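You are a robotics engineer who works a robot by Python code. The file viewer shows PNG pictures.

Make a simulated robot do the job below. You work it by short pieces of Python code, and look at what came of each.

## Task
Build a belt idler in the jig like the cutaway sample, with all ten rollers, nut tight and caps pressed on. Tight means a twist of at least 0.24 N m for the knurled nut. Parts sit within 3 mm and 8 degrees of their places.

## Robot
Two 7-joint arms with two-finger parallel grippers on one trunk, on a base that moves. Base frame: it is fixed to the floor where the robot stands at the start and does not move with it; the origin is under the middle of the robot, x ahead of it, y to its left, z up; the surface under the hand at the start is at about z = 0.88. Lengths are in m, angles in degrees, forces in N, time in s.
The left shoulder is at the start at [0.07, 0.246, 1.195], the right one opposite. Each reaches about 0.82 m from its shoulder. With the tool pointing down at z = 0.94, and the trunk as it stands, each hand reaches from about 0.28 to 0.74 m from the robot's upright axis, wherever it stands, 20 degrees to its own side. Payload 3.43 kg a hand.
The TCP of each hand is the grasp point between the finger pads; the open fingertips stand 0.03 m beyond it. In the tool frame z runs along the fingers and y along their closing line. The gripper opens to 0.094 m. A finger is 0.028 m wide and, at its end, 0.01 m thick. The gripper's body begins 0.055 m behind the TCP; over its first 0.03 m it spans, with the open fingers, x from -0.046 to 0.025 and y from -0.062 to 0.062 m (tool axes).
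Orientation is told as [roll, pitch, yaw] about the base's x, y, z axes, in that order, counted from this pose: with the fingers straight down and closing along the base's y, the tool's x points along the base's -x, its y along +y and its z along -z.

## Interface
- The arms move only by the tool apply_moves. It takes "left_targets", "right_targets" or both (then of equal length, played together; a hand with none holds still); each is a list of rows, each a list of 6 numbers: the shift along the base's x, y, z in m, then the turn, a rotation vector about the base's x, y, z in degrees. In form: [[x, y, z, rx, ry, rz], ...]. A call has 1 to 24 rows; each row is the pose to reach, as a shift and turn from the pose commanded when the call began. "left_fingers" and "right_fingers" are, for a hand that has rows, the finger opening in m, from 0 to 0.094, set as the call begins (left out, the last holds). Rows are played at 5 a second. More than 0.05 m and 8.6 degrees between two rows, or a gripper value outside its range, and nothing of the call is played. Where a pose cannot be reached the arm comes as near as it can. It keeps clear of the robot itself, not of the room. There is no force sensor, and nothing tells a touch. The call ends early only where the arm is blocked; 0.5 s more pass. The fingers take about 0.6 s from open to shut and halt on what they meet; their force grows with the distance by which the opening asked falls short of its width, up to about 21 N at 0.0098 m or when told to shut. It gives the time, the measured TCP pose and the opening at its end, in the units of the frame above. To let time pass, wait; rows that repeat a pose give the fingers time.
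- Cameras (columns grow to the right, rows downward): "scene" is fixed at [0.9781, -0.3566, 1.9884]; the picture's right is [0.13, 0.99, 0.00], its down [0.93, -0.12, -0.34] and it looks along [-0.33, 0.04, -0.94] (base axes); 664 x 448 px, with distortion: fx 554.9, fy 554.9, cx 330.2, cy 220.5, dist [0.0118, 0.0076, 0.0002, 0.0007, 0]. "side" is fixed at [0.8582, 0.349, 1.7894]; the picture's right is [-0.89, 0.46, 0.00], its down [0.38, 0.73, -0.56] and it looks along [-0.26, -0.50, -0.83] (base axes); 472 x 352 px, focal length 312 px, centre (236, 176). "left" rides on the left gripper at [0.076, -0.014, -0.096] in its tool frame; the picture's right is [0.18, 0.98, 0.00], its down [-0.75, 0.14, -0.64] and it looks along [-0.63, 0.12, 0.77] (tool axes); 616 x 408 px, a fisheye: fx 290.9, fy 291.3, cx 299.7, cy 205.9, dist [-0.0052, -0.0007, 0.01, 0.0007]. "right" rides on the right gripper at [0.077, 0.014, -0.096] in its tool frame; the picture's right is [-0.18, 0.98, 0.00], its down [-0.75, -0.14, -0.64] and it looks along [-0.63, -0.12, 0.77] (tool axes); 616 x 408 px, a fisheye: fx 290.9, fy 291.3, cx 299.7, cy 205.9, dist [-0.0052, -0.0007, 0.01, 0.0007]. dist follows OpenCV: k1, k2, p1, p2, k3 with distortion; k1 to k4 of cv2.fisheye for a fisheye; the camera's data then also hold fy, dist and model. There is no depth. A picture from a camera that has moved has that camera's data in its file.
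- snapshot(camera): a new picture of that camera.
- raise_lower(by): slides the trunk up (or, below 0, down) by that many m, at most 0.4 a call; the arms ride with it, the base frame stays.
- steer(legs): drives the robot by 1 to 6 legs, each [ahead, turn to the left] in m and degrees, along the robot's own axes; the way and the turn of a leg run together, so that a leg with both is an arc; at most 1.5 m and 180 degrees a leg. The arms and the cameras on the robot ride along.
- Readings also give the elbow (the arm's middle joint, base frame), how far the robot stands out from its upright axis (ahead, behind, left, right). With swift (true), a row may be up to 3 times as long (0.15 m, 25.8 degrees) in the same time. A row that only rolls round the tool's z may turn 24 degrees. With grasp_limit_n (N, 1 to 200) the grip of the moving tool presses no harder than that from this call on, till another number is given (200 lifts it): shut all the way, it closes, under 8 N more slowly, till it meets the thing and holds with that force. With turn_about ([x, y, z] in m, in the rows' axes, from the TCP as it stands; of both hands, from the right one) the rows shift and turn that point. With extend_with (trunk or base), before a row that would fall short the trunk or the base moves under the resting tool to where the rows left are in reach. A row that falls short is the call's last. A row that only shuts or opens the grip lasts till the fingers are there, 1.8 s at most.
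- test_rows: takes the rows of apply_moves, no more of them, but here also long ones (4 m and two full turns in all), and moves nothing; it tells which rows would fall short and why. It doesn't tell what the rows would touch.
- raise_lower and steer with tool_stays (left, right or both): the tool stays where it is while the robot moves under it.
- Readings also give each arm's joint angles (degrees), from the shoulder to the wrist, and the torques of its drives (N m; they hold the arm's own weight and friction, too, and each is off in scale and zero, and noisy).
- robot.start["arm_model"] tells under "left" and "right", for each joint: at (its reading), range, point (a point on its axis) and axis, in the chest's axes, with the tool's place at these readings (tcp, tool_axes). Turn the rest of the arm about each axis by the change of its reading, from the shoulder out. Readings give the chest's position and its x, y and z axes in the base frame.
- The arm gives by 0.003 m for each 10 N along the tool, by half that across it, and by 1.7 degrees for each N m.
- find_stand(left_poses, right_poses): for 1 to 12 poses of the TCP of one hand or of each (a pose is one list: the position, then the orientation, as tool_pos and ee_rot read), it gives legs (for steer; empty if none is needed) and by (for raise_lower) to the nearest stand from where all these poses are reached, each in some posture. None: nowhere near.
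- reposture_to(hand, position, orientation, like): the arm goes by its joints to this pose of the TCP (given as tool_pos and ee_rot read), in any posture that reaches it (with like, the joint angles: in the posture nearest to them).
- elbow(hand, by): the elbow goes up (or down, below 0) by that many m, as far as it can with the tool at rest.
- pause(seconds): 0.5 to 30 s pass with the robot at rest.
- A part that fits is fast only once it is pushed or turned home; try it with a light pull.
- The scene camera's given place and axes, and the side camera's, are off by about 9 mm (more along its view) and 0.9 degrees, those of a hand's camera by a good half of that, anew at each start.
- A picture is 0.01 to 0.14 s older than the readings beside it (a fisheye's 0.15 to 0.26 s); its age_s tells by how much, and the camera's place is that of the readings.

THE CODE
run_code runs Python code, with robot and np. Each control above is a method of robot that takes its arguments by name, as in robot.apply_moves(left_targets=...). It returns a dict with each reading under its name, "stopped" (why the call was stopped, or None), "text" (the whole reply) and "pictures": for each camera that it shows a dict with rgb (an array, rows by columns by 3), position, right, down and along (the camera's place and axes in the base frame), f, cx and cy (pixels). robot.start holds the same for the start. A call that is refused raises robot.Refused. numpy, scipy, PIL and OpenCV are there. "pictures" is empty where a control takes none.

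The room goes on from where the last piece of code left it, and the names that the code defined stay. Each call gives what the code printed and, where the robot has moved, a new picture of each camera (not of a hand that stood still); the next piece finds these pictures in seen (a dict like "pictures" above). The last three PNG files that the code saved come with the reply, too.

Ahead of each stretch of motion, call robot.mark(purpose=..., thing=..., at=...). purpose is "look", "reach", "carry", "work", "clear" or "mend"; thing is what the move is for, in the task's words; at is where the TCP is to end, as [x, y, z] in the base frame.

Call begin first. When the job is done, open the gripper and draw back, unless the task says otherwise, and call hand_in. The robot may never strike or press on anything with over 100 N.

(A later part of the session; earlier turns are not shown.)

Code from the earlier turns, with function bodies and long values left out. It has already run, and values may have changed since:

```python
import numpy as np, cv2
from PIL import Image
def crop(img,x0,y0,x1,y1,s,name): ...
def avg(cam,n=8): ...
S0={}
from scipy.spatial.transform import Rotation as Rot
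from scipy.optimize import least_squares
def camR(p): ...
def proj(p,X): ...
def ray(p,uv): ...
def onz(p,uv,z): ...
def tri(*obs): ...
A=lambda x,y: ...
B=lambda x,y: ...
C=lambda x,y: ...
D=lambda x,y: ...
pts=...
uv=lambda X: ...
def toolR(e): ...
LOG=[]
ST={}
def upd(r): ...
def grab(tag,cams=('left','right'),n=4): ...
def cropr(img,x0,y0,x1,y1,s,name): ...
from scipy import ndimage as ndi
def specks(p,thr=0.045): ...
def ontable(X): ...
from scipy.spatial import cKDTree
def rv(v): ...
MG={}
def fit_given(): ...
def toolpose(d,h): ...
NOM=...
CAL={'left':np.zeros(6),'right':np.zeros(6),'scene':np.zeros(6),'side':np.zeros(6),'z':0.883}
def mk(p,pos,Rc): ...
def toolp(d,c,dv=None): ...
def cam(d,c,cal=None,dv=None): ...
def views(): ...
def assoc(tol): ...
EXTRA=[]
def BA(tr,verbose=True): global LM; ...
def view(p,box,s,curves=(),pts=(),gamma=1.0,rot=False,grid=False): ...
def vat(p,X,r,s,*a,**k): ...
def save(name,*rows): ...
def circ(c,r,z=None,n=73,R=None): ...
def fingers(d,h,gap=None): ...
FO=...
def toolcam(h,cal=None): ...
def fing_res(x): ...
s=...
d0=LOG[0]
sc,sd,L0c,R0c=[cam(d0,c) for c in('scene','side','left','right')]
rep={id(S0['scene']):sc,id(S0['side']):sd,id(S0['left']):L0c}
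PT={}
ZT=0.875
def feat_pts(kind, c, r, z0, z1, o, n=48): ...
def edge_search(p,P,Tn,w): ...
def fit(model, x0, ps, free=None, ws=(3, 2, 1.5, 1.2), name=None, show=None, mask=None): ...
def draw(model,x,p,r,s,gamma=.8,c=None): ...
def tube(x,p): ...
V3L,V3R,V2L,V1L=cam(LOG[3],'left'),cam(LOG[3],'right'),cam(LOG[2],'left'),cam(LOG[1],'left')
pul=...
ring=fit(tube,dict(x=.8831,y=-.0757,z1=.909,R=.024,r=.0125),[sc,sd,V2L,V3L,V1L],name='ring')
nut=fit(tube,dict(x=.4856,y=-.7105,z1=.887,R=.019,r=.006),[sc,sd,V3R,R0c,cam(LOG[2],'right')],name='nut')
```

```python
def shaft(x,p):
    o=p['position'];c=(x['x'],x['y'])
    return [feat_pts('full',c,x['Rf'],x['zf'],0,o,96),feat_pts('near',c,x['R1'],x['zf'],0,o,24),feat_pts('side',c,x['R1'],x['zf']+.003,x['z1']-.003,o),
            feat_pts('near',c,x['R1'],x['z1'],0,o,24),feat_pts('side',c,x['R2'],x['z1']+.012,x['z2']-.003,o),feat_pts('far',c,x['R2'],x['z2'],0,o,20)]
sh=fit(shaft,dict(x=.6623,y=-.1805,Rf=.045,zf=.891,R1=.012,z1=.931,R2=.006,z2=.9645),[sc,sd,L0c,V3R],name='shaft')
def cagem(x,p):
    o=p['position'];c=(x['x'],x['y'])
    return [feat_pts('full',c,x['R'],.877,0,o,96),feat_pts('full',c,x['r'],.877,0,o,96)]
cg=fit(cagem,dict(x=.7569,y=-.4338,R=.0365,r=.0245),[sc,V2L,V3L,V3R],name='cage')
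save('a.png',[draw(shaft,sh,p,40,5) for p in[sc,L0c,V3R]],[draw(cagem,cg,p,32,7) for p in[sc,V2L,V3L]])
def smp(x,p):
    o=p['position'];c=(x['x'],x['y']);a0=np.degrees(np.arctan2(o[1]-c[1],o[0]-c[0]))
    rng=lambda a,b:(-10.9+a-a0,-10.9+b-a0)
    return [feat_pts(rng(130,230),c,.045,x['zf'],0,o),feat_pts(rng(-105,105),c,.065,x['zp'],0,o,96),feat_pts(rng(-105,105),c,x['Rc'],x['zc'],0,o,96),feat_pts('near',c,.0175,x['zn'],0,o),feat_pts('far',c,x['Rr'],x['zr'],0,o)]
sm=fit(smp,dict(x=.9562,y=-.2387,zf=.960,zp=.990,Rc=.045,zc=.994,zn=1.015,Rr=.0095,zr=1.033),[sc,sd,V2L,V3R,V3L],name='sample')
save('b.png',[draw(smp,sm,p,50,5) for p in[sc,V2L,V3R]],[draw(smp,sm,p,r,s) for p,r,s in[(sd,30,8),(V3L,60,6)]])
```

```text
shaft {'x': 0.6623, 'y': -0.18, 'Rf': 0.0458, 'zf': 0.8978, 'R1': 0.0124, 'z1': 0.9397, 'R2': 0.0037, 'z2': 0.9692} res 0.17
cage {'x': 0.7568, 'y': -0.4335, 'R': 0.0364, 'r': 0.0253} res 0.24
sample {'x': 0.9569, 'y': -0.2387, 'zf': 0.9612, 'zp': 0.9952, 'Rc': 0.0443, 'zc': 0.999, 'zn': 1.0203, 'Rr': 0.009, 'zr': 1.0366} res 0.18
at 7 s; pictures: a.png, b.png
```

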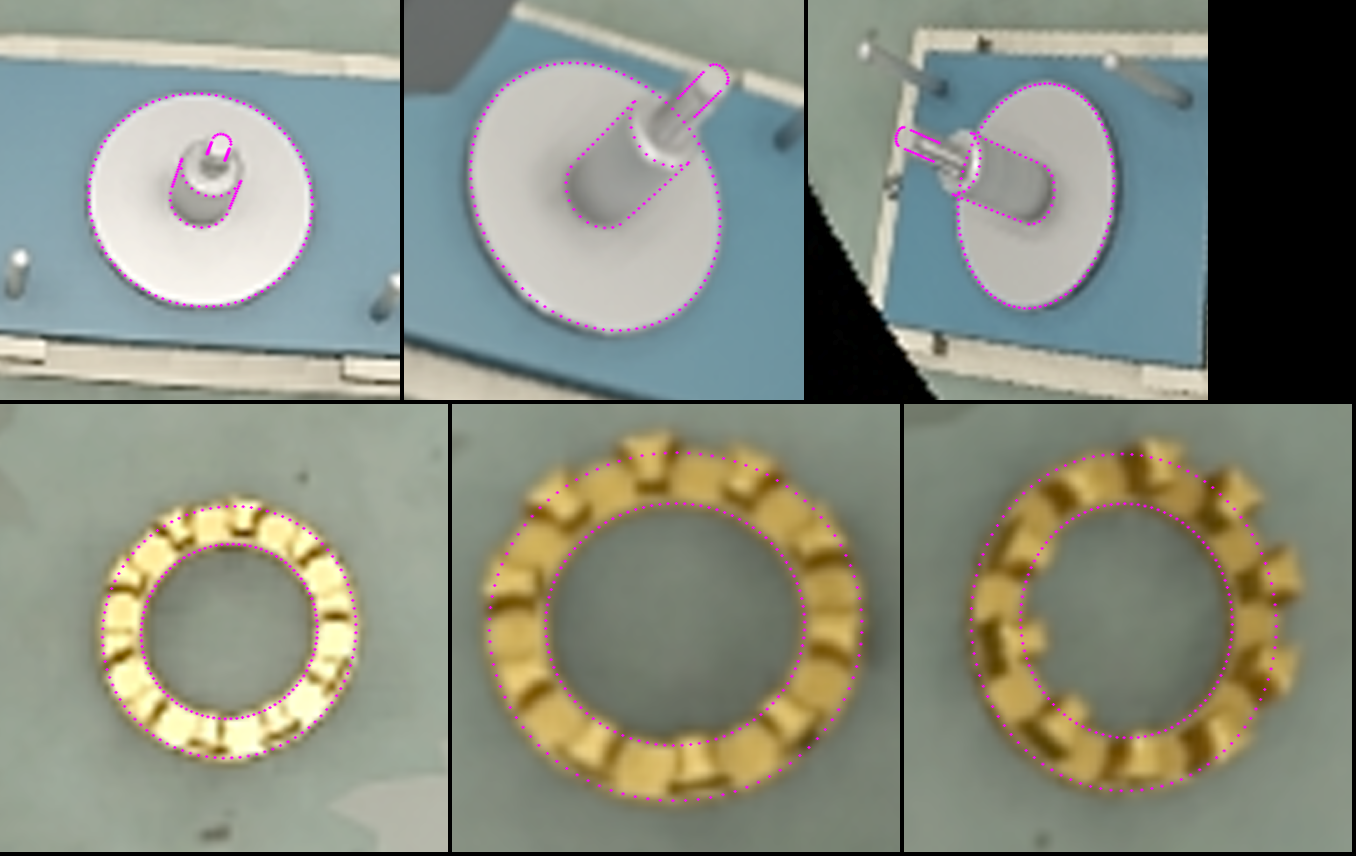

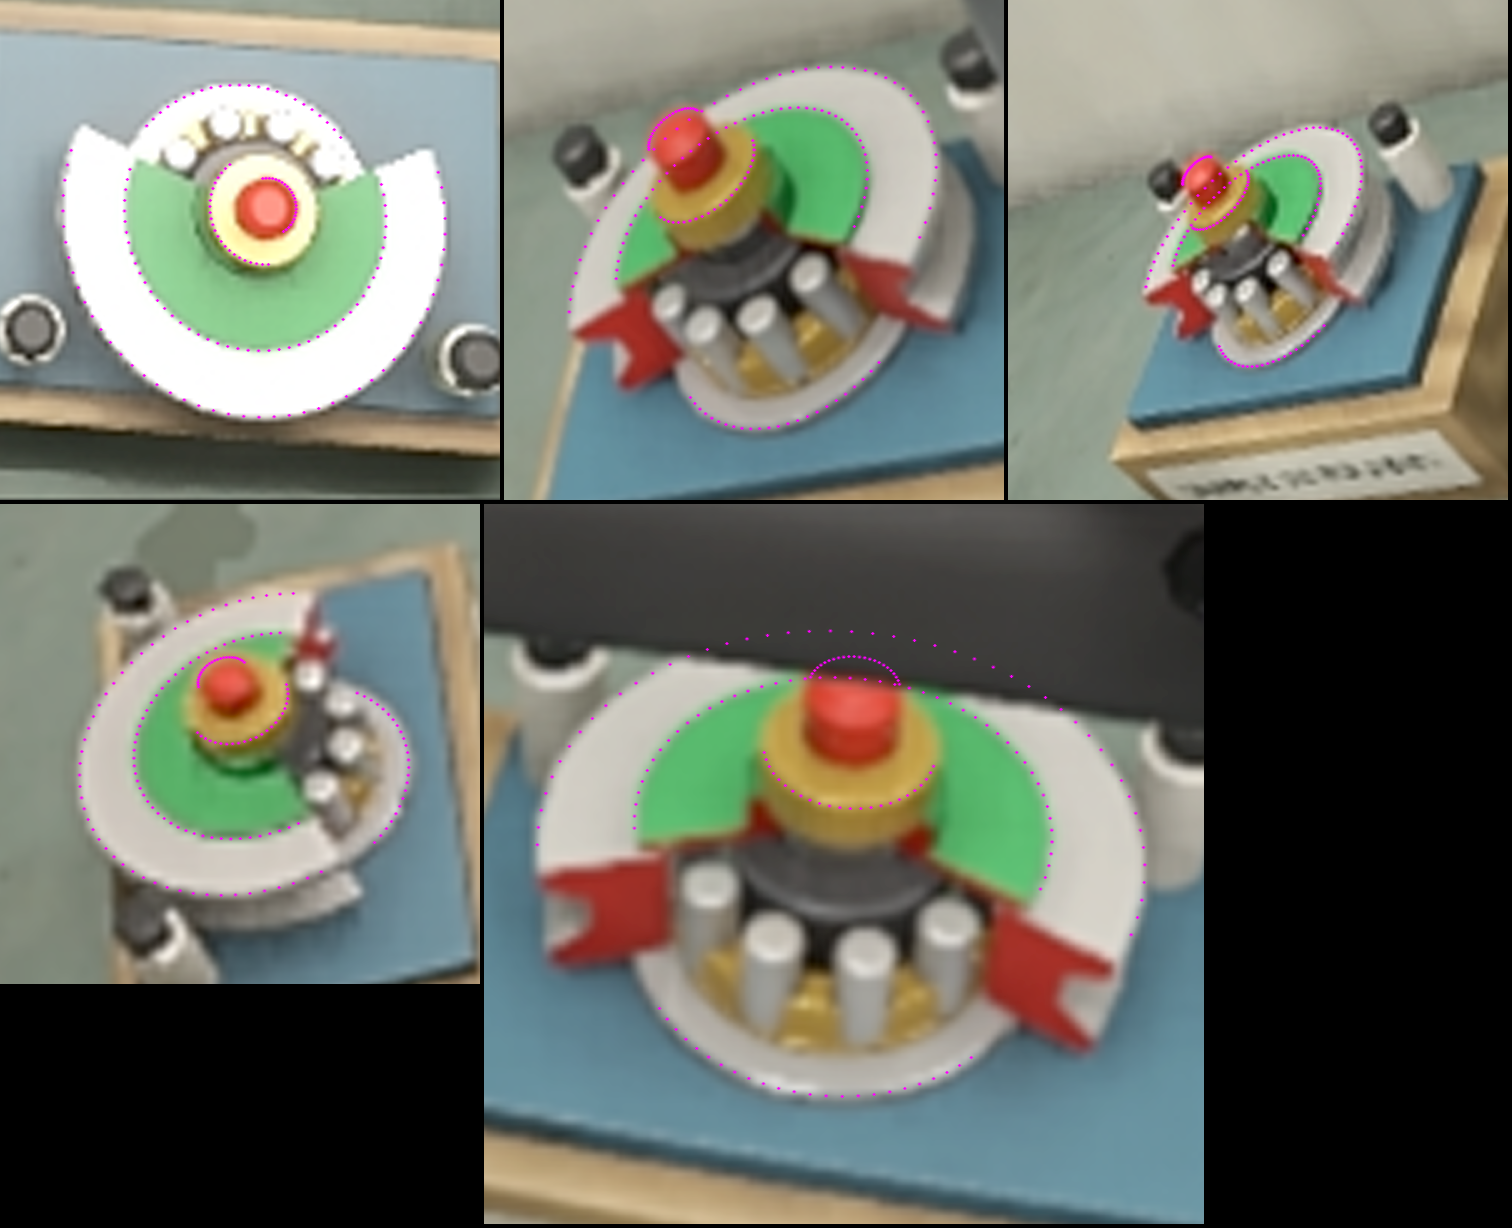

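```python
def rect(p,c,z,half,n=400,gamma=1):
    g=np.linspace(half,-half,n); X,Y=np.meshgrid(g,g,indexing='ij')   # up = +x, left = +y
    q=proj(p,np.c_[c[0]+X.ravel(),c[1]+Y.ravel(),np.full(n*n,z)]).astype(np.float32).reshape(n,n,2)
    im=cv2.remap(p['rgb'],q[...,0],q[...,1],cv2.INTER_CUBIC)
    return (255*(im/255.)**gamma).astype(np.uint8)
def polar(p,c,z,r,n=360):
    a=np.radians(np.arange(n)*360/n); q=proj(p,np.c_[c[0]+r*np.cos(a),c[1]+r*np.sin(a),np.full(n,z)])
    return np.stack([ndi.map_coordinates(p['rgb'][...,k].astype(float),[q[:,1],q[:,0]],order=1) for k in range(3)],-1)
c=(cg['x'],cg['y'])
save('a.png',*[[rect(p,c,z,0.045,340) for p in[sc,V2L,V3L,V3R]] for z in(0.878,0.886)])
CMD={h:(np.array(ST[h+'_tool_pos']),toolR([0,0,ST[h+'_ee_rot'][2]])) for h in('left','right')}
def Rz(yaw,tilt=None):
    R=toolR([0,0,yaw]); return R if tilt is None else rv(np.radians(tilt))@R
def plan(h,wps,v=0.042,w=7.5,blend=0.04,acc=0.016,vend=None):
    # wps: list of (pos,R or yaw[,speed cap on the leg that ends there]); smooth corners, eased start and end
    P=[CMD[h][0]];Rs=[CMD[h][1]];caps=[v]
    for q in wps:
        P.append(np.array(q[0],float)); r=q[1] if len(q)>1 else None
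        Rs.append(Rs[-1] if r is None else (Rz(r) if np.isscalar(r) else r)); caps.append(q[2] if len(q)>2 else v)
    P=np.array(P); n=len(P)
    L=np.array([max(np.linalg.norm(P[i+1]-P[i]),np.degrees(Rot.from_matrix(Rs[i+1]@Rs[i].T).magnitude())*v/w,1e-6) for i in range(n-1)]); S=np.r_[0,np.cumsum(L)]
    def lin(s):
        i=int(np.clip(np.searchsorted(S,s)-1,0,n-2)); f=(s-S[i])/L[i]
        return P[i]+f*(P[i+1]-P[i]),rv(f*Rot.from_matrix(Rs[i+1]@Rs[i].T).as_rotvec())@Rs[i]
    def at(s):
        for i in range(1,n-1):
            b=min(blend,L[i-1]*.45,L[i]*.45)
            if abs(s-S[i])<b:
                f=(s-S[i]+b)/(2*b); p0,R0_=lin(S[i]-b);p2,R2=lin(S[i]+b)
                a=Rot.from_matrix(R0_@Rs[i].T).as_rotvec();e=Rot.from_matrix(R2@Rs[i].T).as_rotvec()
                return (1-f)**2*p0+2*f*(1-f)*P[i]+f*f*p2, rv((1-f)**2*a+f*f*e)@Rs[i]
        return lin(s)
    ss=np.linspace(0,S[-1],600); ds=ss[1]; vv=np.array([caps[int(np.clip(np.searchsorted(S,s)-1,0,n-2))+1] for s in ss],float)
    vv[0]=min(vv[0],acc*.6);vv[-1]=min(vv[-1],vend or acc*.4)
    for i in range(1,600): vv[i]=min(vv[i],np.sqrt(vv[i-1]**2+2*acc*ds))
    for i in range(598,-1,-1): vv[i]=min(vv[i],np.sqrt(vv[i+1]**2+2*acc*.6*ds))
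    t=np.r_[0,np.cumsum(ds*2/(vv[1:]+vv[:-1]))]; N=max(1,int(np.ceil(t[-1])))
    return [at(np.interp(t[-1]*k/N,t,ss)) for k in range(1,N+1)]
def torows(h,poses):
    p0,R0_=CMD[h]; return [[float(a) for a in np.r_[p-p0,np.degrees(Rot.from_matrix(R@R0_.T).as_rotvec())]] for p,R in poses]
def play(left=None,right=None,lf=None,rf=None,test=False,**kw):
    pl={h:list(q) for h,q in(('left',left),('right',right)) if q}
    N=max(len(q) for q in pl.values())
    for h in pl: pl[h]+=[pl[h][-1]]*(N-len(pl[h]))
    if test:
        idx=np.unique(np.round(np.linspace(0,N-1,min(N,24))).astype(int))
        r=robot.test_rows(**{h+'_targets':torows(h,[q[i] for i in idx]) for h,q in pl.items()}); print(N,'rows;',r['text']); return r
    nch=int(np.ceil(N/24)); cuts=np.round(np.linspace(0,N,nch+1)).astype(int)
    for a,b in zip(cuts[:-1],cuts[1:]):
        args={h+'_targets':torows(h,q[a:b]) for h,q in pl.items()}
        if lf is not None and a==0: args['left_fingers']=lf
        if rf is not None and a==0: args['right_fingers']=rf
        r=upd(robot.apply_moves(**args,**kw))
        for h,q in pl.items(): CMD[h]=q[b-1]
        if r['stopped']:
            print('STOPPED',r['text'])
            for h in pl: CMD[h]=(np.array(r[h+'_tool_pos']),toolR(r[h+'_ee_rot']))
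            raise RuntimeError(r['stopped'])
    for h in pl: print(h,'n',N,'pos',r[h+'_tool_pos'],'err',np.round((np.array(r[h+'_tool_pos'])-CMD[h][0])*1e3,1),'rot',r[h+'_ee_rot'],'gap',r[h+'_finger_gap'],'t',r['clock'])
    return r
def hold(h,n=1): return [CMD[h]]*n
for z in(0.878,0.882,0.886,0.89):
    out=[]
    for p in[sc,V2L,V3L,V3R]:
        g=polar(p,c,z,0.031).mean(1); F=(g*np.exp(-10j*np.radians(np.arange(360)))).mean(); out.append((round(abs(F),1),round((-np.degrees(np.angle(F))/10)%36,1)))
    print(z,out)
```

```text
0.878 [(np.float64(13.2), np.float64(3.5)), (np.float64(5.0), np.float64(3.7)), (np.float64(13.9), np.float64(2.8)), (np.float64(17.2), np.float64(2.6))]
0.882 [(np.float64(11.4), np.float64(3.3)), (np.float64(1.9), np.float64(5.9)), (np.float64(4.3), np.float64(3.1)), (np.float64(7.4), np.float64(2.9))]
0.886 [(np.float64(10.1), np.float64(2.9)), (np.float64(1.3), np.float64(13.8)), (np.float64(6.1), np.float64(20.8)), (np.float64(12.4), np.float64(20.7))]
0.89 [(np.float64(8.0), np.float64(3.0)), (np.float64(4.0), np.float64(18.8)), (np.float64(13.4), np.float64(20.9)), (np.float64(18.9), np.float64(20.7))]
at 7 s; pictures: a.png
```

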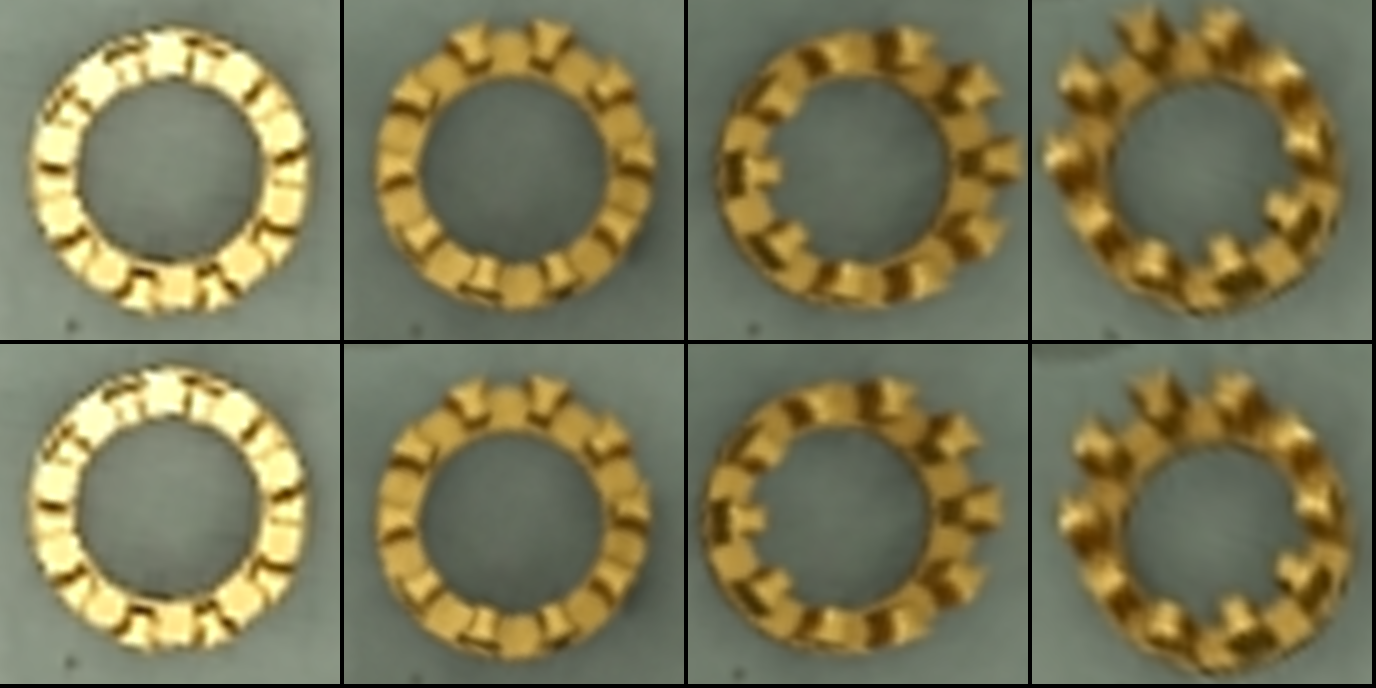

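```python
pr=plan('right',[((cg['x']-.02,cg['y']-.02,1.04),18),((cg['x'],cg['y'],0.965),21)])
pl=plan('left',[((0.87,-0.09,1.07),-11),((ring['x'],ring['y'],0.995),-11)])
r=play(pl,pr,test=True)
```

```text
13 rows; every row is in reach
at 7 s; pictures: scene, side
```

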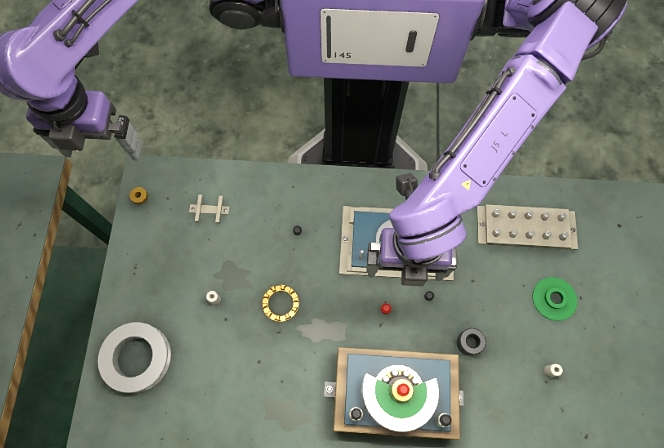

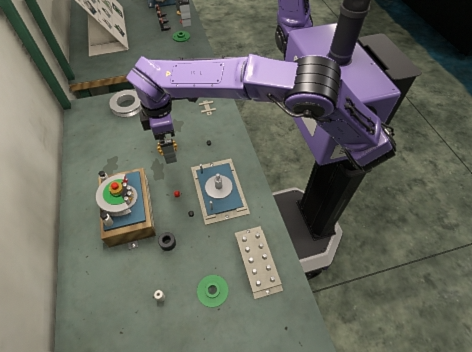

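```python
robot.mark(purpose='reach',thing='roller cage',at=[cg['x'],cg['y'],0.965])
r=play(pl,pr,lf=0.07,rf=0.09)
print(r['text'])
d=grab('above cage',n=6)
def addsp(d,cs=('left','right')):
    for c in cs:
        if c in d:
            s=specks(d[c]); p=cam(d,c); X=onz(p,s[:,:2],ZT); ok=ontable(X)&(ray(p,s[:,:2])[:,2]<-0.3); d[c]['sp']=s[ok]; print(c,ok.sum(),'specks')
addsp(d)
save('a.png',view(cam(d,'right'),(180,60,420,260),5,rot=True))
save('b.png',view(cam(d,'left'),(0,0,460,300),3,rot=True))
```

```text
left n 13 pos [0.8848, -0.077, 0.9948] err [ 1.  -1.5 -0.2] rot [0.0, -0.1, -10.8] gap 0.0699 t 9.9
right n 13 pos [0.7558, -0.4323, 0.9632] err [-1.   1.2 -1.8] rot [0.0, 0.1, 20.9] gap 0.0896 t 9.9
clock: 9.9
left_tool_pos: [0.8848, -0.077, 0.9948]
left_ee_rot: [0.0, -0.1, -10.8]
left_finger_gap: 0.0699
left_joint angles: [122.5, 12.4, 23.4, 68.6, -10.6, -71.5, 38.7]
left_joint torques: [19.65, -0.72, 5.01, -6.73, -0.06, 0.01, 0.12]
left_elbow: [0.6121, 0.0597, 1.3233]
right_tool_pos: [0.7558, -0.4323, 0.9632]
right_ee_rot: [0.0, 0.1, 20.9]
right_finger_gap: 0.0896
right_joint angles: [132.5, -12.1, 2.1, 85.8, 23.3, -54.1, -13.2]
right_joint torques: [18.41, 2.05, -1.26, -6.71, -0.03, -0.12, -0.12]
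right_elbow: [0.4969, -0.4072, 1.363]
left joints allow a turn about the tool's z of: [240.0, -160.0]
right joints allow a turn about the tool's z of: [40.0, -210.0]
trunk travel left (down, up): [-0.775, 0.065]
robot x, y, heading: [0.2338, -0.1729, -10.5]
stands out: [0.678, 0.272, 0.366, 0.311]
chest position: [0.2367, -0.1701, 1.195]
chest axes: [[0.9824, -0.1867, -0.0003], [0.1867, 0.9824, 0.0], [0.0003, 0.0, 1.0]]
left 14 specks
right 16 specks
at 10 s; pictures: scene, right, left, side, a.png, b.png
```

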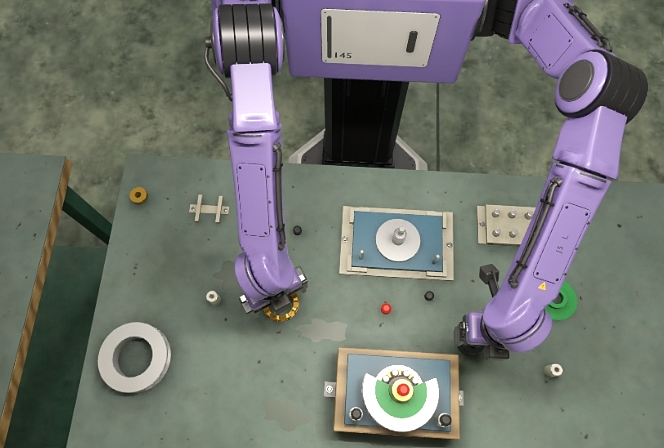

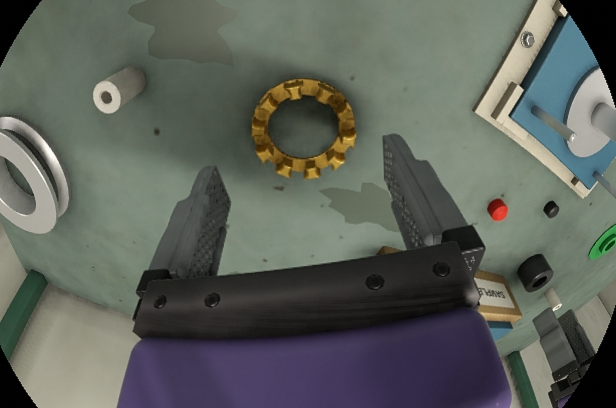

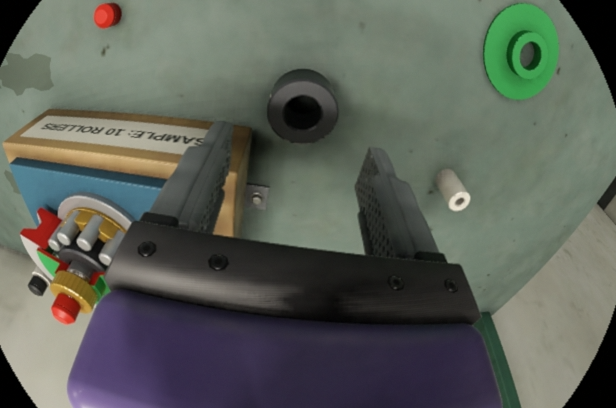

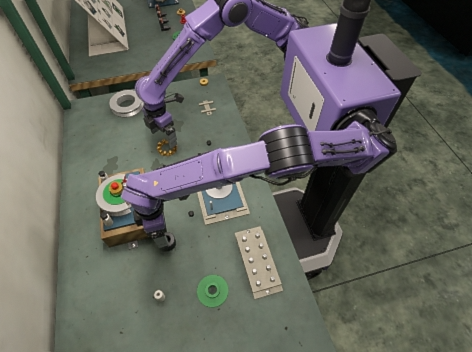

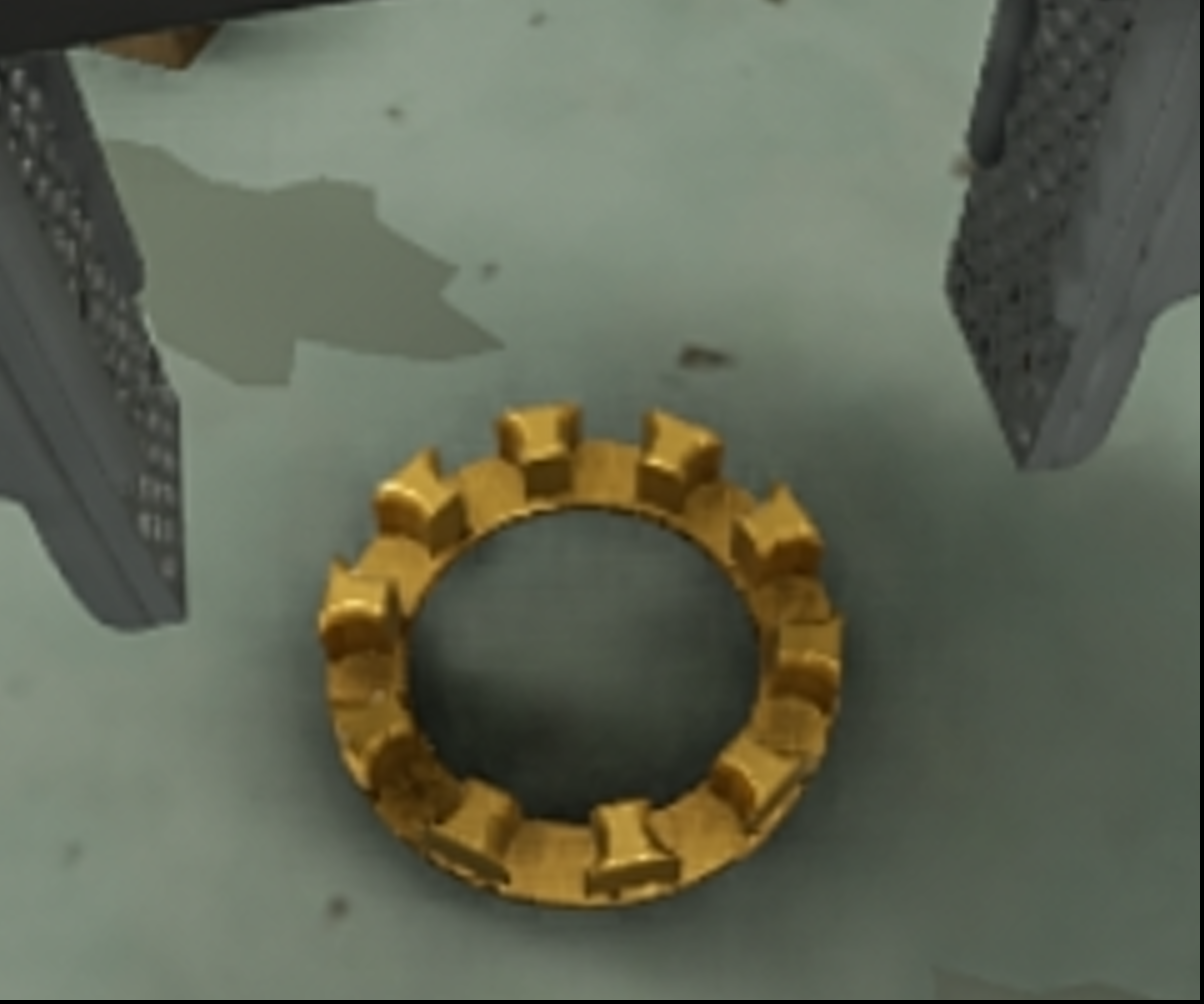

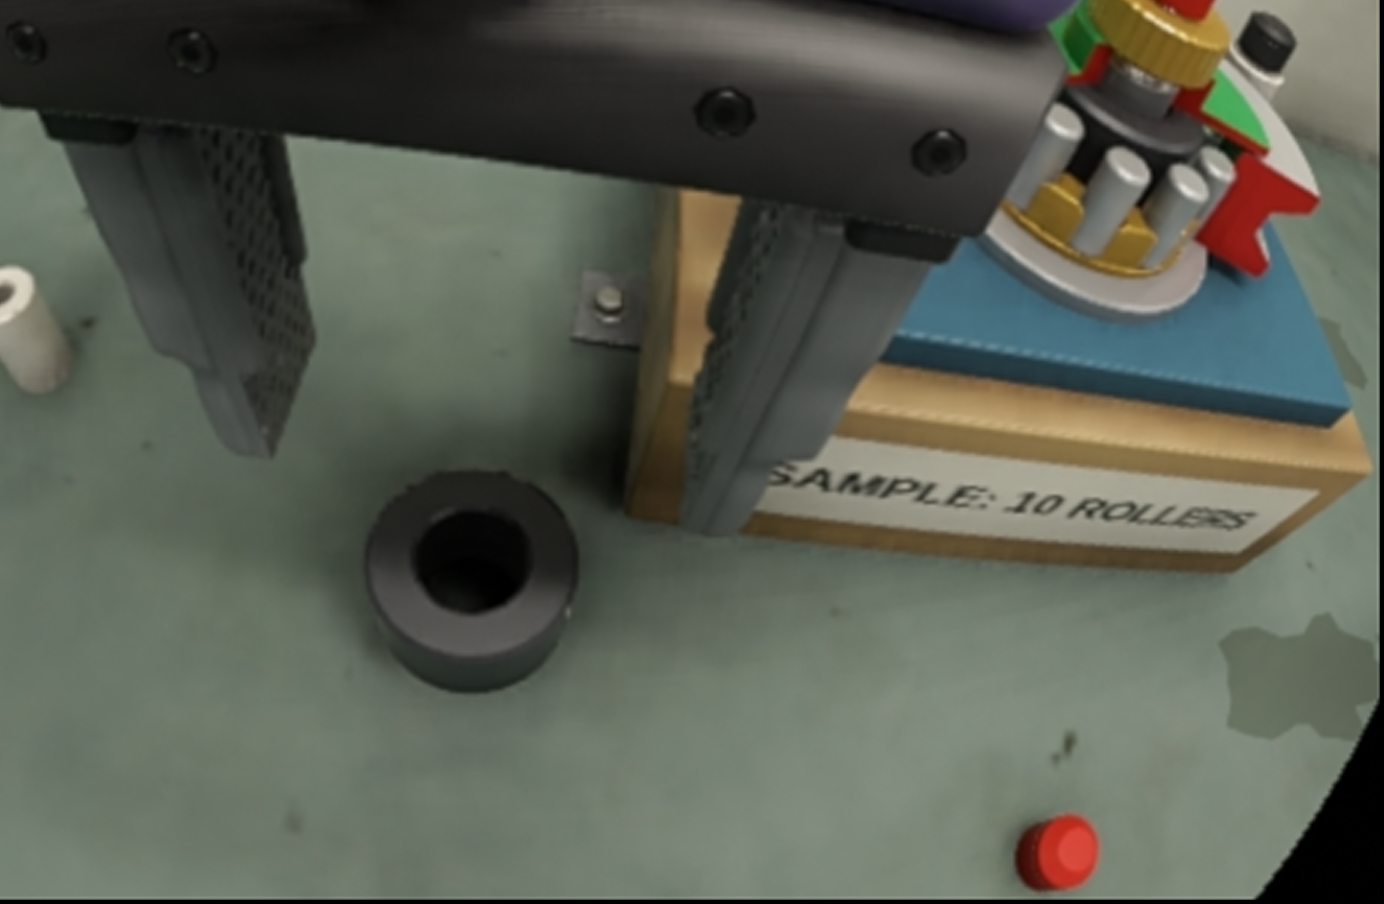

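```python
fit_given()
for tol in(0.004,0.003): s=BA(assoc(tol),tol==0.003)
d=LOG[4];print(d['left']['dv'],d['right']['dv'])
def allcams():
    global sc,sd,L0c,R0c,V3L,V3R,V2L,V1L,V4L,V4R
    sc,sd,L0c,R0c=[cam(LOG[0],c) for c in('scene','side','left','right')]
    V3L,V3R,V2L,V1L,V4L,V4R=cam(LOG[3],'left'),cam(LOG[3],'right'),cam(LOG[2],'left'),cam(LOG[1],'left'),cam(LOG[4],'left'),cam(LOG[4],'right')
allcams()
def cagem(x,p):
    o=p['position'];c=(x['x'],x['y']);z=x['z']
    return [feat_pts('near',c,x['R'],z+.001,0,o,96),feat_pts('far',c,x['r'],z,0,o,96)]
cg=fit(cagem,dict(x=.7568,y=-.4335,R=.0364,r=.025,z=ZT),[V4R,V2L,V3L,V3R],['x','y','R','r'],name='cage')
ring=fit(tube,ring,[sc,sd,V2L,V3L,V1L,V4L,V4R],name='ring')
sh=fit(shaft,dict(sh,R2=.0058,z2=.965),[sc,sd,L0c,V3R,V4R],ws=(1.5,1.2,1),name='shaft')
c=(cg['x'],cg['y'])
def teeth(c,z,a0,r0=.0255,r1=.036,h0=5.5,h1=7.5):
    out=[]
    for k in range(10):
        a=np.radians(a0+36*k+np.array([-h0,h0,h1,-h1,-h0])); r=np.array([r0,r0,r1,r1,r0]); out.append((np.c_[c[0]+r*np.cos(a),c[1]+r*np.sin(a),np.full(5,z)],1))
    return out
save('a.png',[vat(V4R,[*c,.88],60,6,teeth(c,z,21),gamma=.7,rot=True) for z in(.886,.889)],[draw(cagem,cg,V4R,60,5),draw(tube,ring,V4L,45,6)])
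print(toolp(d,'right')[0]-CMD['right'][0],toolp(d,'left')[0]-CMD['left'][0])
```

```text
nobs 208 lm 53 median px 0.11574257947836171 z 0.8749106789644578 0.0006809609603976432
left [ 0.3  1.6 -4.9] [ 0.44 -0.28 -0.25] sd [0.4 0.3 0.6] [0.04 0.06 0.05]
right [ 7.6 -0.3 -5.8] [-0.67  0.19  0.34] sd [0.4 0.3 0.6] [0.05 0.06 0.05]
scene [ 5.  -2.7 -4.4] [-0.13 -0.16  0.04] sd [2.5 1.9 1.2] [0.09 0.13 0.05]
side [-0.6 -1.5 -4.7] [ 0.23 -0.38  0.25] sd [3.5 2.7 2.3] [0.17 0.2  0.08]
[ 0.0003 -0.0003 -0.0007  0.0004 -0.0004 -0.001 ] [ 0.0006 -0.0015  0.0014  0.0002 -0.0005 -0.0013]
cage {'x': 0.7563, 'y': -0.4326, 'R': 0.036, 'r': 0.0264, 'z': 0.875} res 0.37
ring {'x': 0.8824, 'y': -0.0746, 'z1': 0.9069, 'R': 0.0242, 'r': 0.0128} res 0.3
shaft {'x': 0.6615, 'y': -0.1795, 'Rf': 0.0458, 'zf': 0.8976, 'R1': 0.0123, 'z1': 0.9398, 'R2': 0.0054, 'z2': 0.9659} res 0.14
[-0.     -0.0006  0.    ] [ 0.0009 -0.0017 -0.001 ]
at 10 s; pictures: a.png
```

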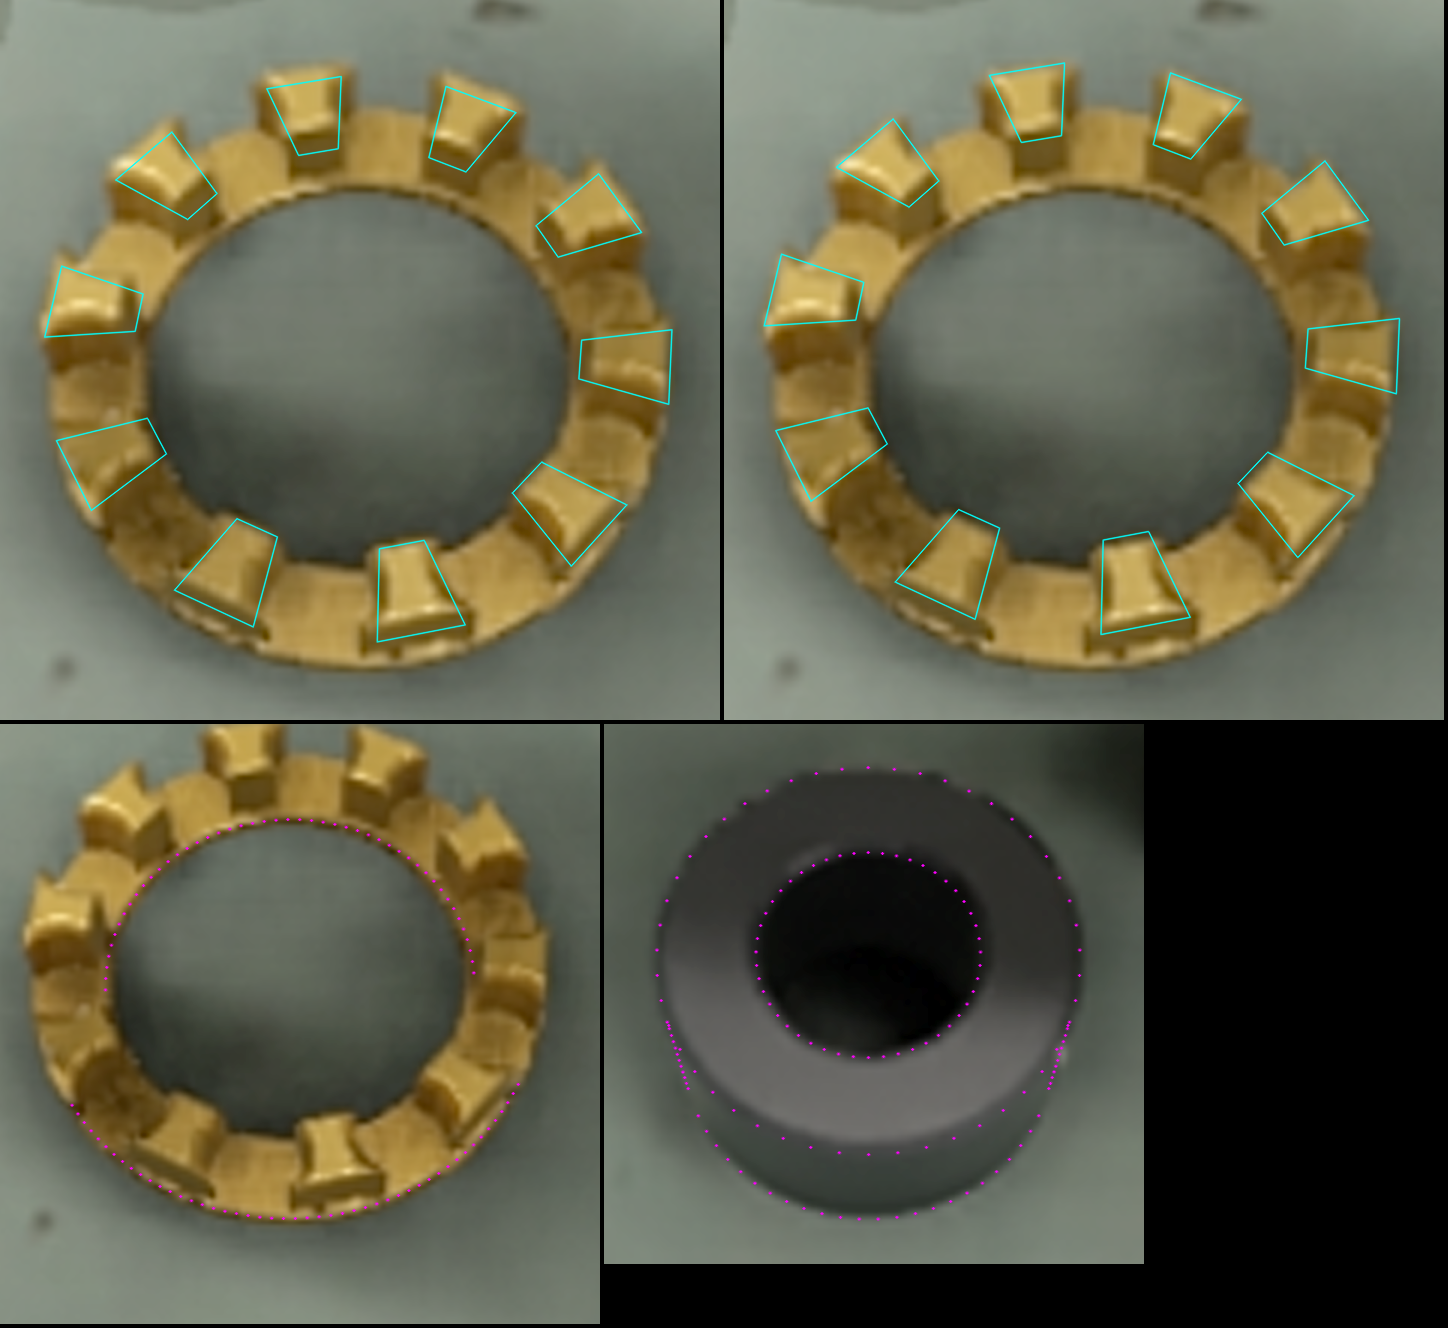

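```python
def cagem(x,p):
    o=p['position'];c=(x['x'],x['y']);z=x['z']
    return [feat_pts('near',c,x['R'],z+.001,0,o,96),feat_pts('far',c,x['r'],z+.0025,0,o,96)]
cg=fit(cagem,dict(x=.7568,y=-.4335,R=.0364,r=.025,z=ZT),[V4R,V2L,V3L,V3R],['x','y','R','r'],name='cage')
robot.mark(purpose='reach',thing='roller cage',at=[cg['x'],cg['y'],0.907])
r=play(right=plan('right',[((cg['x'],cg['y']+.0003,0.9072),21,0.025)]))
r=play(right=hold('right'),rf=0.055)
d=grab('cage gripped',('right',),4)
save('a.png',view(cam(d,'right'),(180,60,440,280),4,[circ([cg['x'],cg['y'],ZT+.001],cg['R'])]+fingers(d,'right'),rot=True))
```

```text
cage {'x': 0.7563, 'y': -0.4326, 'R': 0.036, 'r': 0.0254, 'z': 0.875} res 0.26
right n 4 pos [0.7557, -0.4292, 0.9098] err [-0.6  3.1  2.6] rot [0.0, 0.0, 21.0] gap 0.0895 t 11.2
right n 1 pos [0.756, -0.4291, 0.9098] err [-0.3  3.2  2.6] rot [-0.1, -0.1, 21.0] gap 0.0731 t 11.8
at 12 s; pictures: scene, right, side, a.png
```

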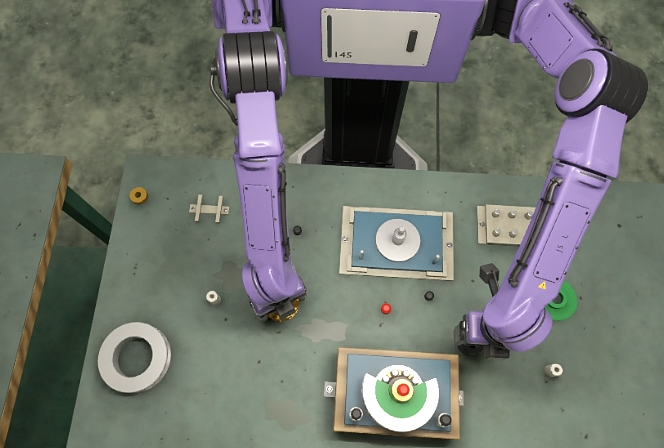

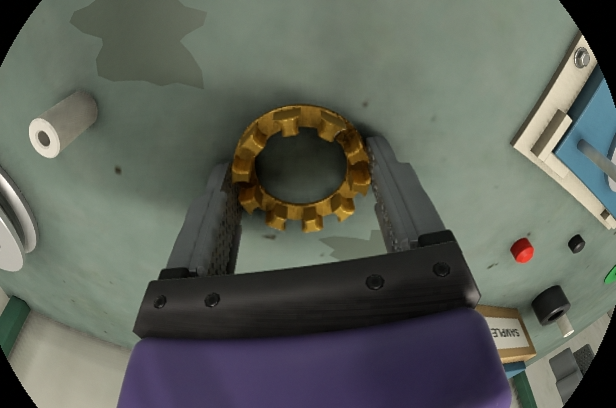

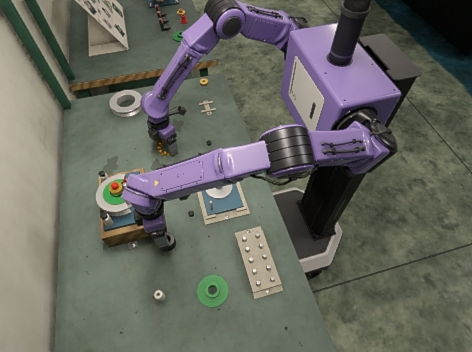

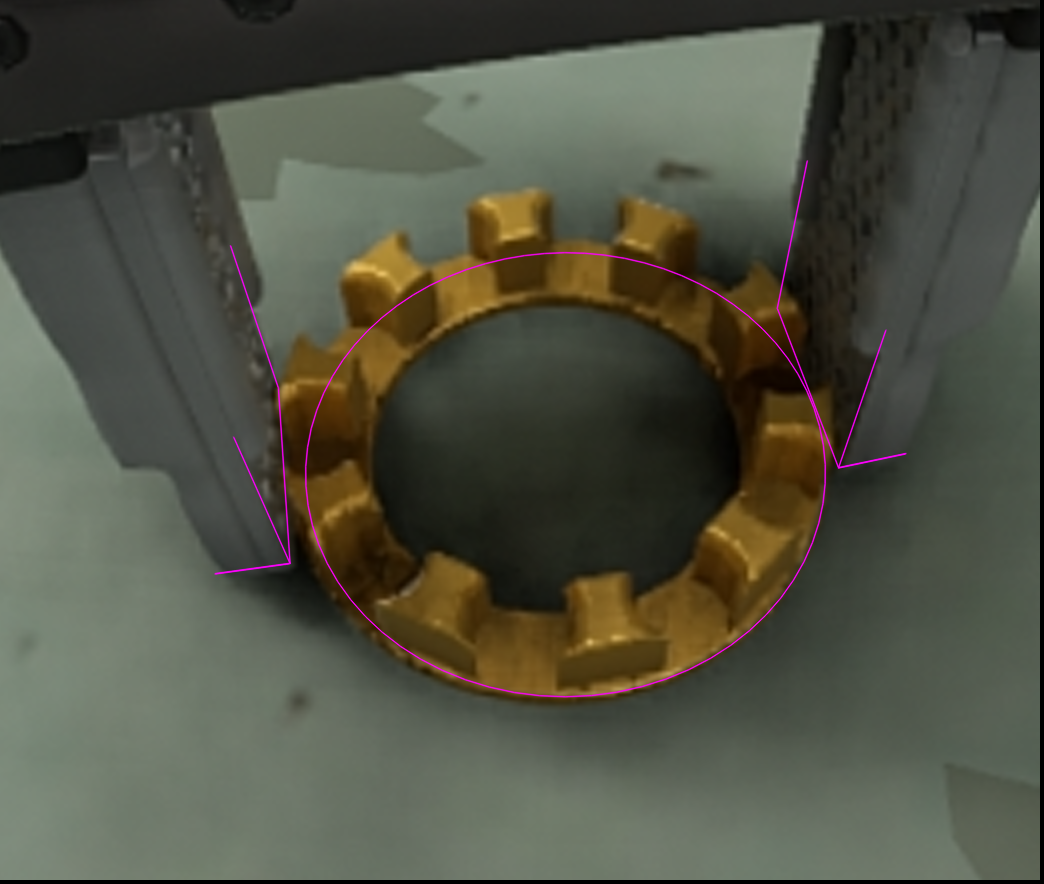

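```python
print(r['text'])
def loc(d,h,tol=0.005,verbose=True,extra=None):
    p=d[h]
    if 'sp' not in p:
        s=specks(p); q=cam(d,h); X=onz(q,s[:,:2],ZT); p['sp']=s[ontable(X)&(ray(q,s[:,:2])[:,2]<-0.3)]
    dv=np.zeros(6); T=cKDTree(LM[:,:2])
    for tl in(tol,0.003,0.002):
        X=onz(cam(d,h,dv=dv),p['sp'][:,:2],CAL['z']); dist,i=T.query(X[:,:2]); ok=dist<tl
        def f(v):
            q=cam(d,h,dv=v); e=((proj(q,LM[i[ok]])-p['sp'][ok,:2])/0.45).ravel() if ok.any() else np.zeros(0)
            return np.r_[e,v/np.r_[[0.0012]*3,[0.001]*3]]
        s=least_squares(f,dv,loss='soft_l1',x_scale=1e-3); dv=s.x
    p['dv']=dv; t,Rt=toolp(d,h)
    if verbose: print(h,'specks',ok.sum(),'dv',np.round(dv[:3]*1e3,1),np.round(np.degrees(dv[3:]),2),'pos',t,'vs cmd',np.round((t-CMD[h][0])*1e3,1),'res',np.round(np.sqrt(np.mean(s.fun[:-6]**2))*.45,2) if ok.any() else None)
    return t,Rt
t,Rt=loc(d,'right')
p=d['right'];print('cam-derived',p['position']-toolR(ST['right_ee_rot'])@MG['right'][0])
AM=robot.start['arm_model']
def fk(h,st,q=None):
    m=AM[h]; q=np.array(st[h+'_joint angles'] if q is None else q); R=np.eye(3);t=np.zeros(3)
    for a,p0,dq in zip(m['axis'],m['point'],q-np.array(m['at'])):
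        a=np.array(a)/np.linalg.norm(a);Ri=rv(a*np.radians(dq));p0=np.array(p0); t=t+R@(p0-Ri@p0);R=R@Ri
    C=np.array(st['chest axes']).T
    return np.array(st['chest position'])+C@(R@m['tcp']+t)
for e in LOG: print(e['tag'],fk('right',e['st']),e['st']['right_tool_pos'],e['st']['chest position'])
for i in range(3):
    q=robot.snapshot(camera='right'); print(q['pictures']['right']['position'],[k for k in q])
```

```text
clock: 11.8
left_tool_pos: [0.8832, -0.0774, 0.9941]
left_ee_rot: [0.0, -0.1, -10.8]
left_finger_gap: 0.0699
left_joint angles: [122.4, 12.4, 23.4, 68.6, -10.6, -71.5, 38.7]
left_joint torques: [20.04, -0.22, 5.1, -7.0, -0.01, -0.03, 0.08]
left_elbow: [0.6121, 0.0597, 1.3233]
right_tool_pos: [0.756, -0.4291, 0.9098]
right_ee_rot: [-0.1, -0.1, 21.0]
right_finger_gap: 0.0731
right_joint angles: [125.0, -12.7, 1.5, 83.4, 21.6, -47.8, -14.8]
right_joint torques: [15.42, 1.26, -0.67, -4.56, -0.03, -0.03, -0.08]
right_elbow: [0.5146, -0.408, 1.3319]
right joints allow a turn about the tool's z of: [40.0, -210.0]
trunk travel left (down, up): [-0.775, 0.065]
robot x, y, heading: [0.2338, -0.1729, -10.5]
stands out: [0.677, 0.272, 0.367, 0.311]
chest position: [0.2364, -0.1701, 1.1939]
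chest axes: [[0.9824, -0.1867, 0.0007], [0.1867, 0.9824, -0.0002], [-0.0006, 0.0004, 1.0]]
right specks 7 dv [ 0.3 -0.1 -1. ] [ 0.05  0.01 -0.04] pos [ 0.7569 -0.4306  0.9087] vs cmd [0.7 1.7 1.5] res 0.17
cam-derived [ 0.7572 -0.4319  0.9097]
start [ 0.399  -0.417   1.2459] [0.3996, -0.4171, 1.2465] [0.0005, 0.0004, 1.1949]
drive0 [ 0.0808 -0.5717  1.246 ] [0.0808, -0.572, 1.2462] [0.0, -0.0001, 1.1949]
drive1 [ 0.3175 -0.7435  1.2457] [0.317, -0.7442, 1.2465] [0.2382, -0.1716, 1.195]
drive2 [ 0.5508 -0.6559  1.2452] [0.5514, -0.6565, 1.2464] [0.2366, -0.1718, 1.1945]
above cage [ 0.7555 -0.4331  0.9641] [0.7558, -0.4323, 0.9632] [0.2367, -0.1701, 1.195]
cage gripped [ 0.7569 -0.4304  0.9098] [0.756, -0.4291, 0.9098] [0.2364, -0.1701, 1.1939]
[ 0.6815 -0.4459  1.0053] ['stopped', 'text', 'taken', 'pictures']
[ 0.6815 -0.4459  1.0053] ['stopped', 'text', 'taken', 'pictures']
[ 0.6815 -0.4459  1.0053] ['stopped', 'text', 'taken', 'pictures']
at 12 s; pictures: none, as the robot has not moved
```

```python
SX,SY,ZF=sh['x'],sh['y'],0.8976
robot.mark(purpose='carry',thing='roller cage',at=[SX,SY,0.931])
p0=CMD['right'][0]
pr=plan('right',[((p0[0],p0[1],0.97),21),((p0[0]-.03,p0[1]+.08,1.03),23),((SX,SY-.001,1.03),25.1),((SX,SY-.001,0.9365),25.1,0.028)],blend=0.03)
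print(np.array([q[0] for q in pr]))
play(right=pr,test=True)
r=play(right=pr)
d=grab('cage hover',('right',),6)
t,Rt=loc(d,'right')
```

```text
[[ 0.7563 -0.4323  0.924 ]
 [ 0.7557 -0.4309  0.9552]
 [ 0.7486 -0.4119  0.9853]
 [ 0.7369 -0.3807  1.0087]
 [ 0.7246 -0.3478  1.0267]
 [ 0.7106 -0.3107  1.03  ]
 [ 0.6962 -0.2725  1.03  ]
 [ 0.6818 -0.2344  1.03  ]
 [ 0.6689 -0.2     1.0292]
 [ 0.6628 -0.1839  1.0172]
 [ 0.6615 -0.1805  0.9937]
 [ 0.6615 -0.1805  0.967 ]
 [ 0.6615 -0.1805  0.9472]
 [ 0.6615 -0.1805  0.9365]]
14 rows; every row is in reach
right n 14 pos [0.6609, -0.1801, 0.9363] err [-0.6  0.4 -0.2] rot [0.0, -0.1, 25.1] gap 0.0731 t 15.3
right specks 14 dv [ 1.2  1.1 -0.5] [ 0.02  0.   -0.04] pos [ 0.6622 -0.1789  0.9361] vs cmd [ 0.7  1.6 -0.4] res 0.19
at 15 s; pictures: scene, right, side
```

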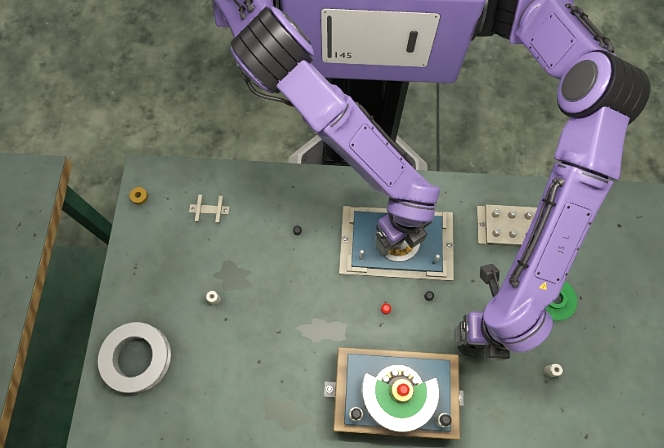

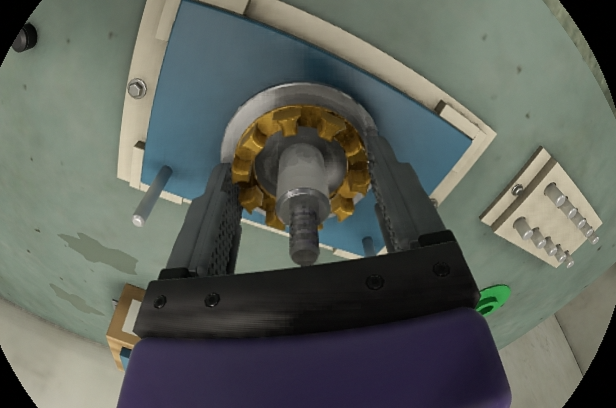

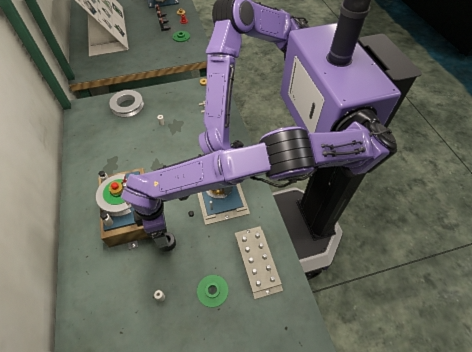

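```python
for tol in(0.003,): s=BA(assoc(tol))
allcams(); V6R=cam(LOG[6],'right'); V5R=cam(LOG[5],'right')
def shaft2(x,p):
    o=p['position'];c=(x['x'],x['y'])
    return [feat_pts((-65,65),c,x['Rf'],x['zf'],0,o,96),feat_pts('near',c,x['R1'],x['zf'],0,o,32),feat_pts('side',c,x['R1'],x['zf']+.003,x['z1']-.003,o),
            feat_pts('near',c,x['R1'],x['z1'],0,o,32),feat_pts('side',c,x['R2'],x['z1']+.012,x['z2']-.003,o),feat_pts('far',c,x['R2']*.9,x['z2'],0,o,20)]
sh=fit(shaft,sh,[sc,sd,L0c,V3R,V4R],ws=(1.5,1.2,1),name='shaft')
s6=fit(shaft2,dict(sh,R2=.006,R1=.012),[V6R],['x','y','R1','R2','z1','z2','Rf'],name='shaft close')
c5=fit(cagem,dict(cg,y=cg['y']+.002),[V5R],['x','y'],name='cage on table, gripped'); t5,R5=toolp(LOG[5],'right'); inh=R5.T@(np.array([c5['x'],c5['y'],ZT])-t5); print('in hand',inh)
t,Rt=toolp(LOG[6],'right'); cw=t+Rt@inh; print('cage now',cw, 'tool',t,CMD['right'][0])
c6=fit(cagem,dict(cg,x=cw[0],y=cw[1],z=cw[2]),[V6R],['x','y'],ws=(1.5,1),name='cage hover')
save('a.png',[draw(shaft2,s6,V6R,110,4),draw(cagem,c6,V6R,90,4)])
save('b.png',view(V6R,(210,60,400,280),5,rot=True,gamma=.7))
```

```text
nobs 238 lm 56 median px 0.11465855050781998 z 0.8751282953015106 0.0006171377454073332
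left [ 0.3  1.5 -4.9] [ 0.44 -0.27 -0.29] sd [0.4 0.3 0.5] [0.04 0.06 0.05]
right [ 7.4 -0.4 -5.6] [-0.68  0.17  0.32] sd [0.4 0.3 0.5] [0.03 0.05 0.05]
scene [ 5.6 -2.8 -5.1] [-0.12 -0.12  0.08] sd [2.4 1.8 1.1] [0.09 0.12 0.05]
side [-1.  -1.8 -5. ] [ 0.23 -0.36  0.29] sd [3.5 2.6 2.3] [0.17 0.2  0.07]
shaft {'x': 0.6613, 'y': -0.1796, 'Rf': 0.0457, 'zf': 0.8978, 'R1': 0.0123, 'z1': 0.9401, 'R2': 0.0048, 'z2': 0.9673} res 0.14
shaft close {'x': 0.6612, 'y': -0.1796, 'Rf': 0.0462, 'zf': 0.8978, 'R1': 0.0125, 'z1': 0.9383, 'R2': 0.0059, 'z2': 0.9658} res 0.17
cage on table, gripped {'x': 0.7559, 'y': -0.4318, 'R': 0.036, 'r': 0.0254, 'z': 0.875} res 0.22
in hand [ 0.0012 -0.0008  0.0341]
cage now [ 0.6612 -0.1804  0.9024] tool [ 0.6618 -0.1793  0.9365] [ 0.6615 -0.1805  0.9365]
cage hover {'x': 0.6609, 'y': -0.1807, 'R': 0.036, 'r': 0.0254, 'z': 0.9024} res 0.25
at 15 s; pictures: a.png, b.png
```

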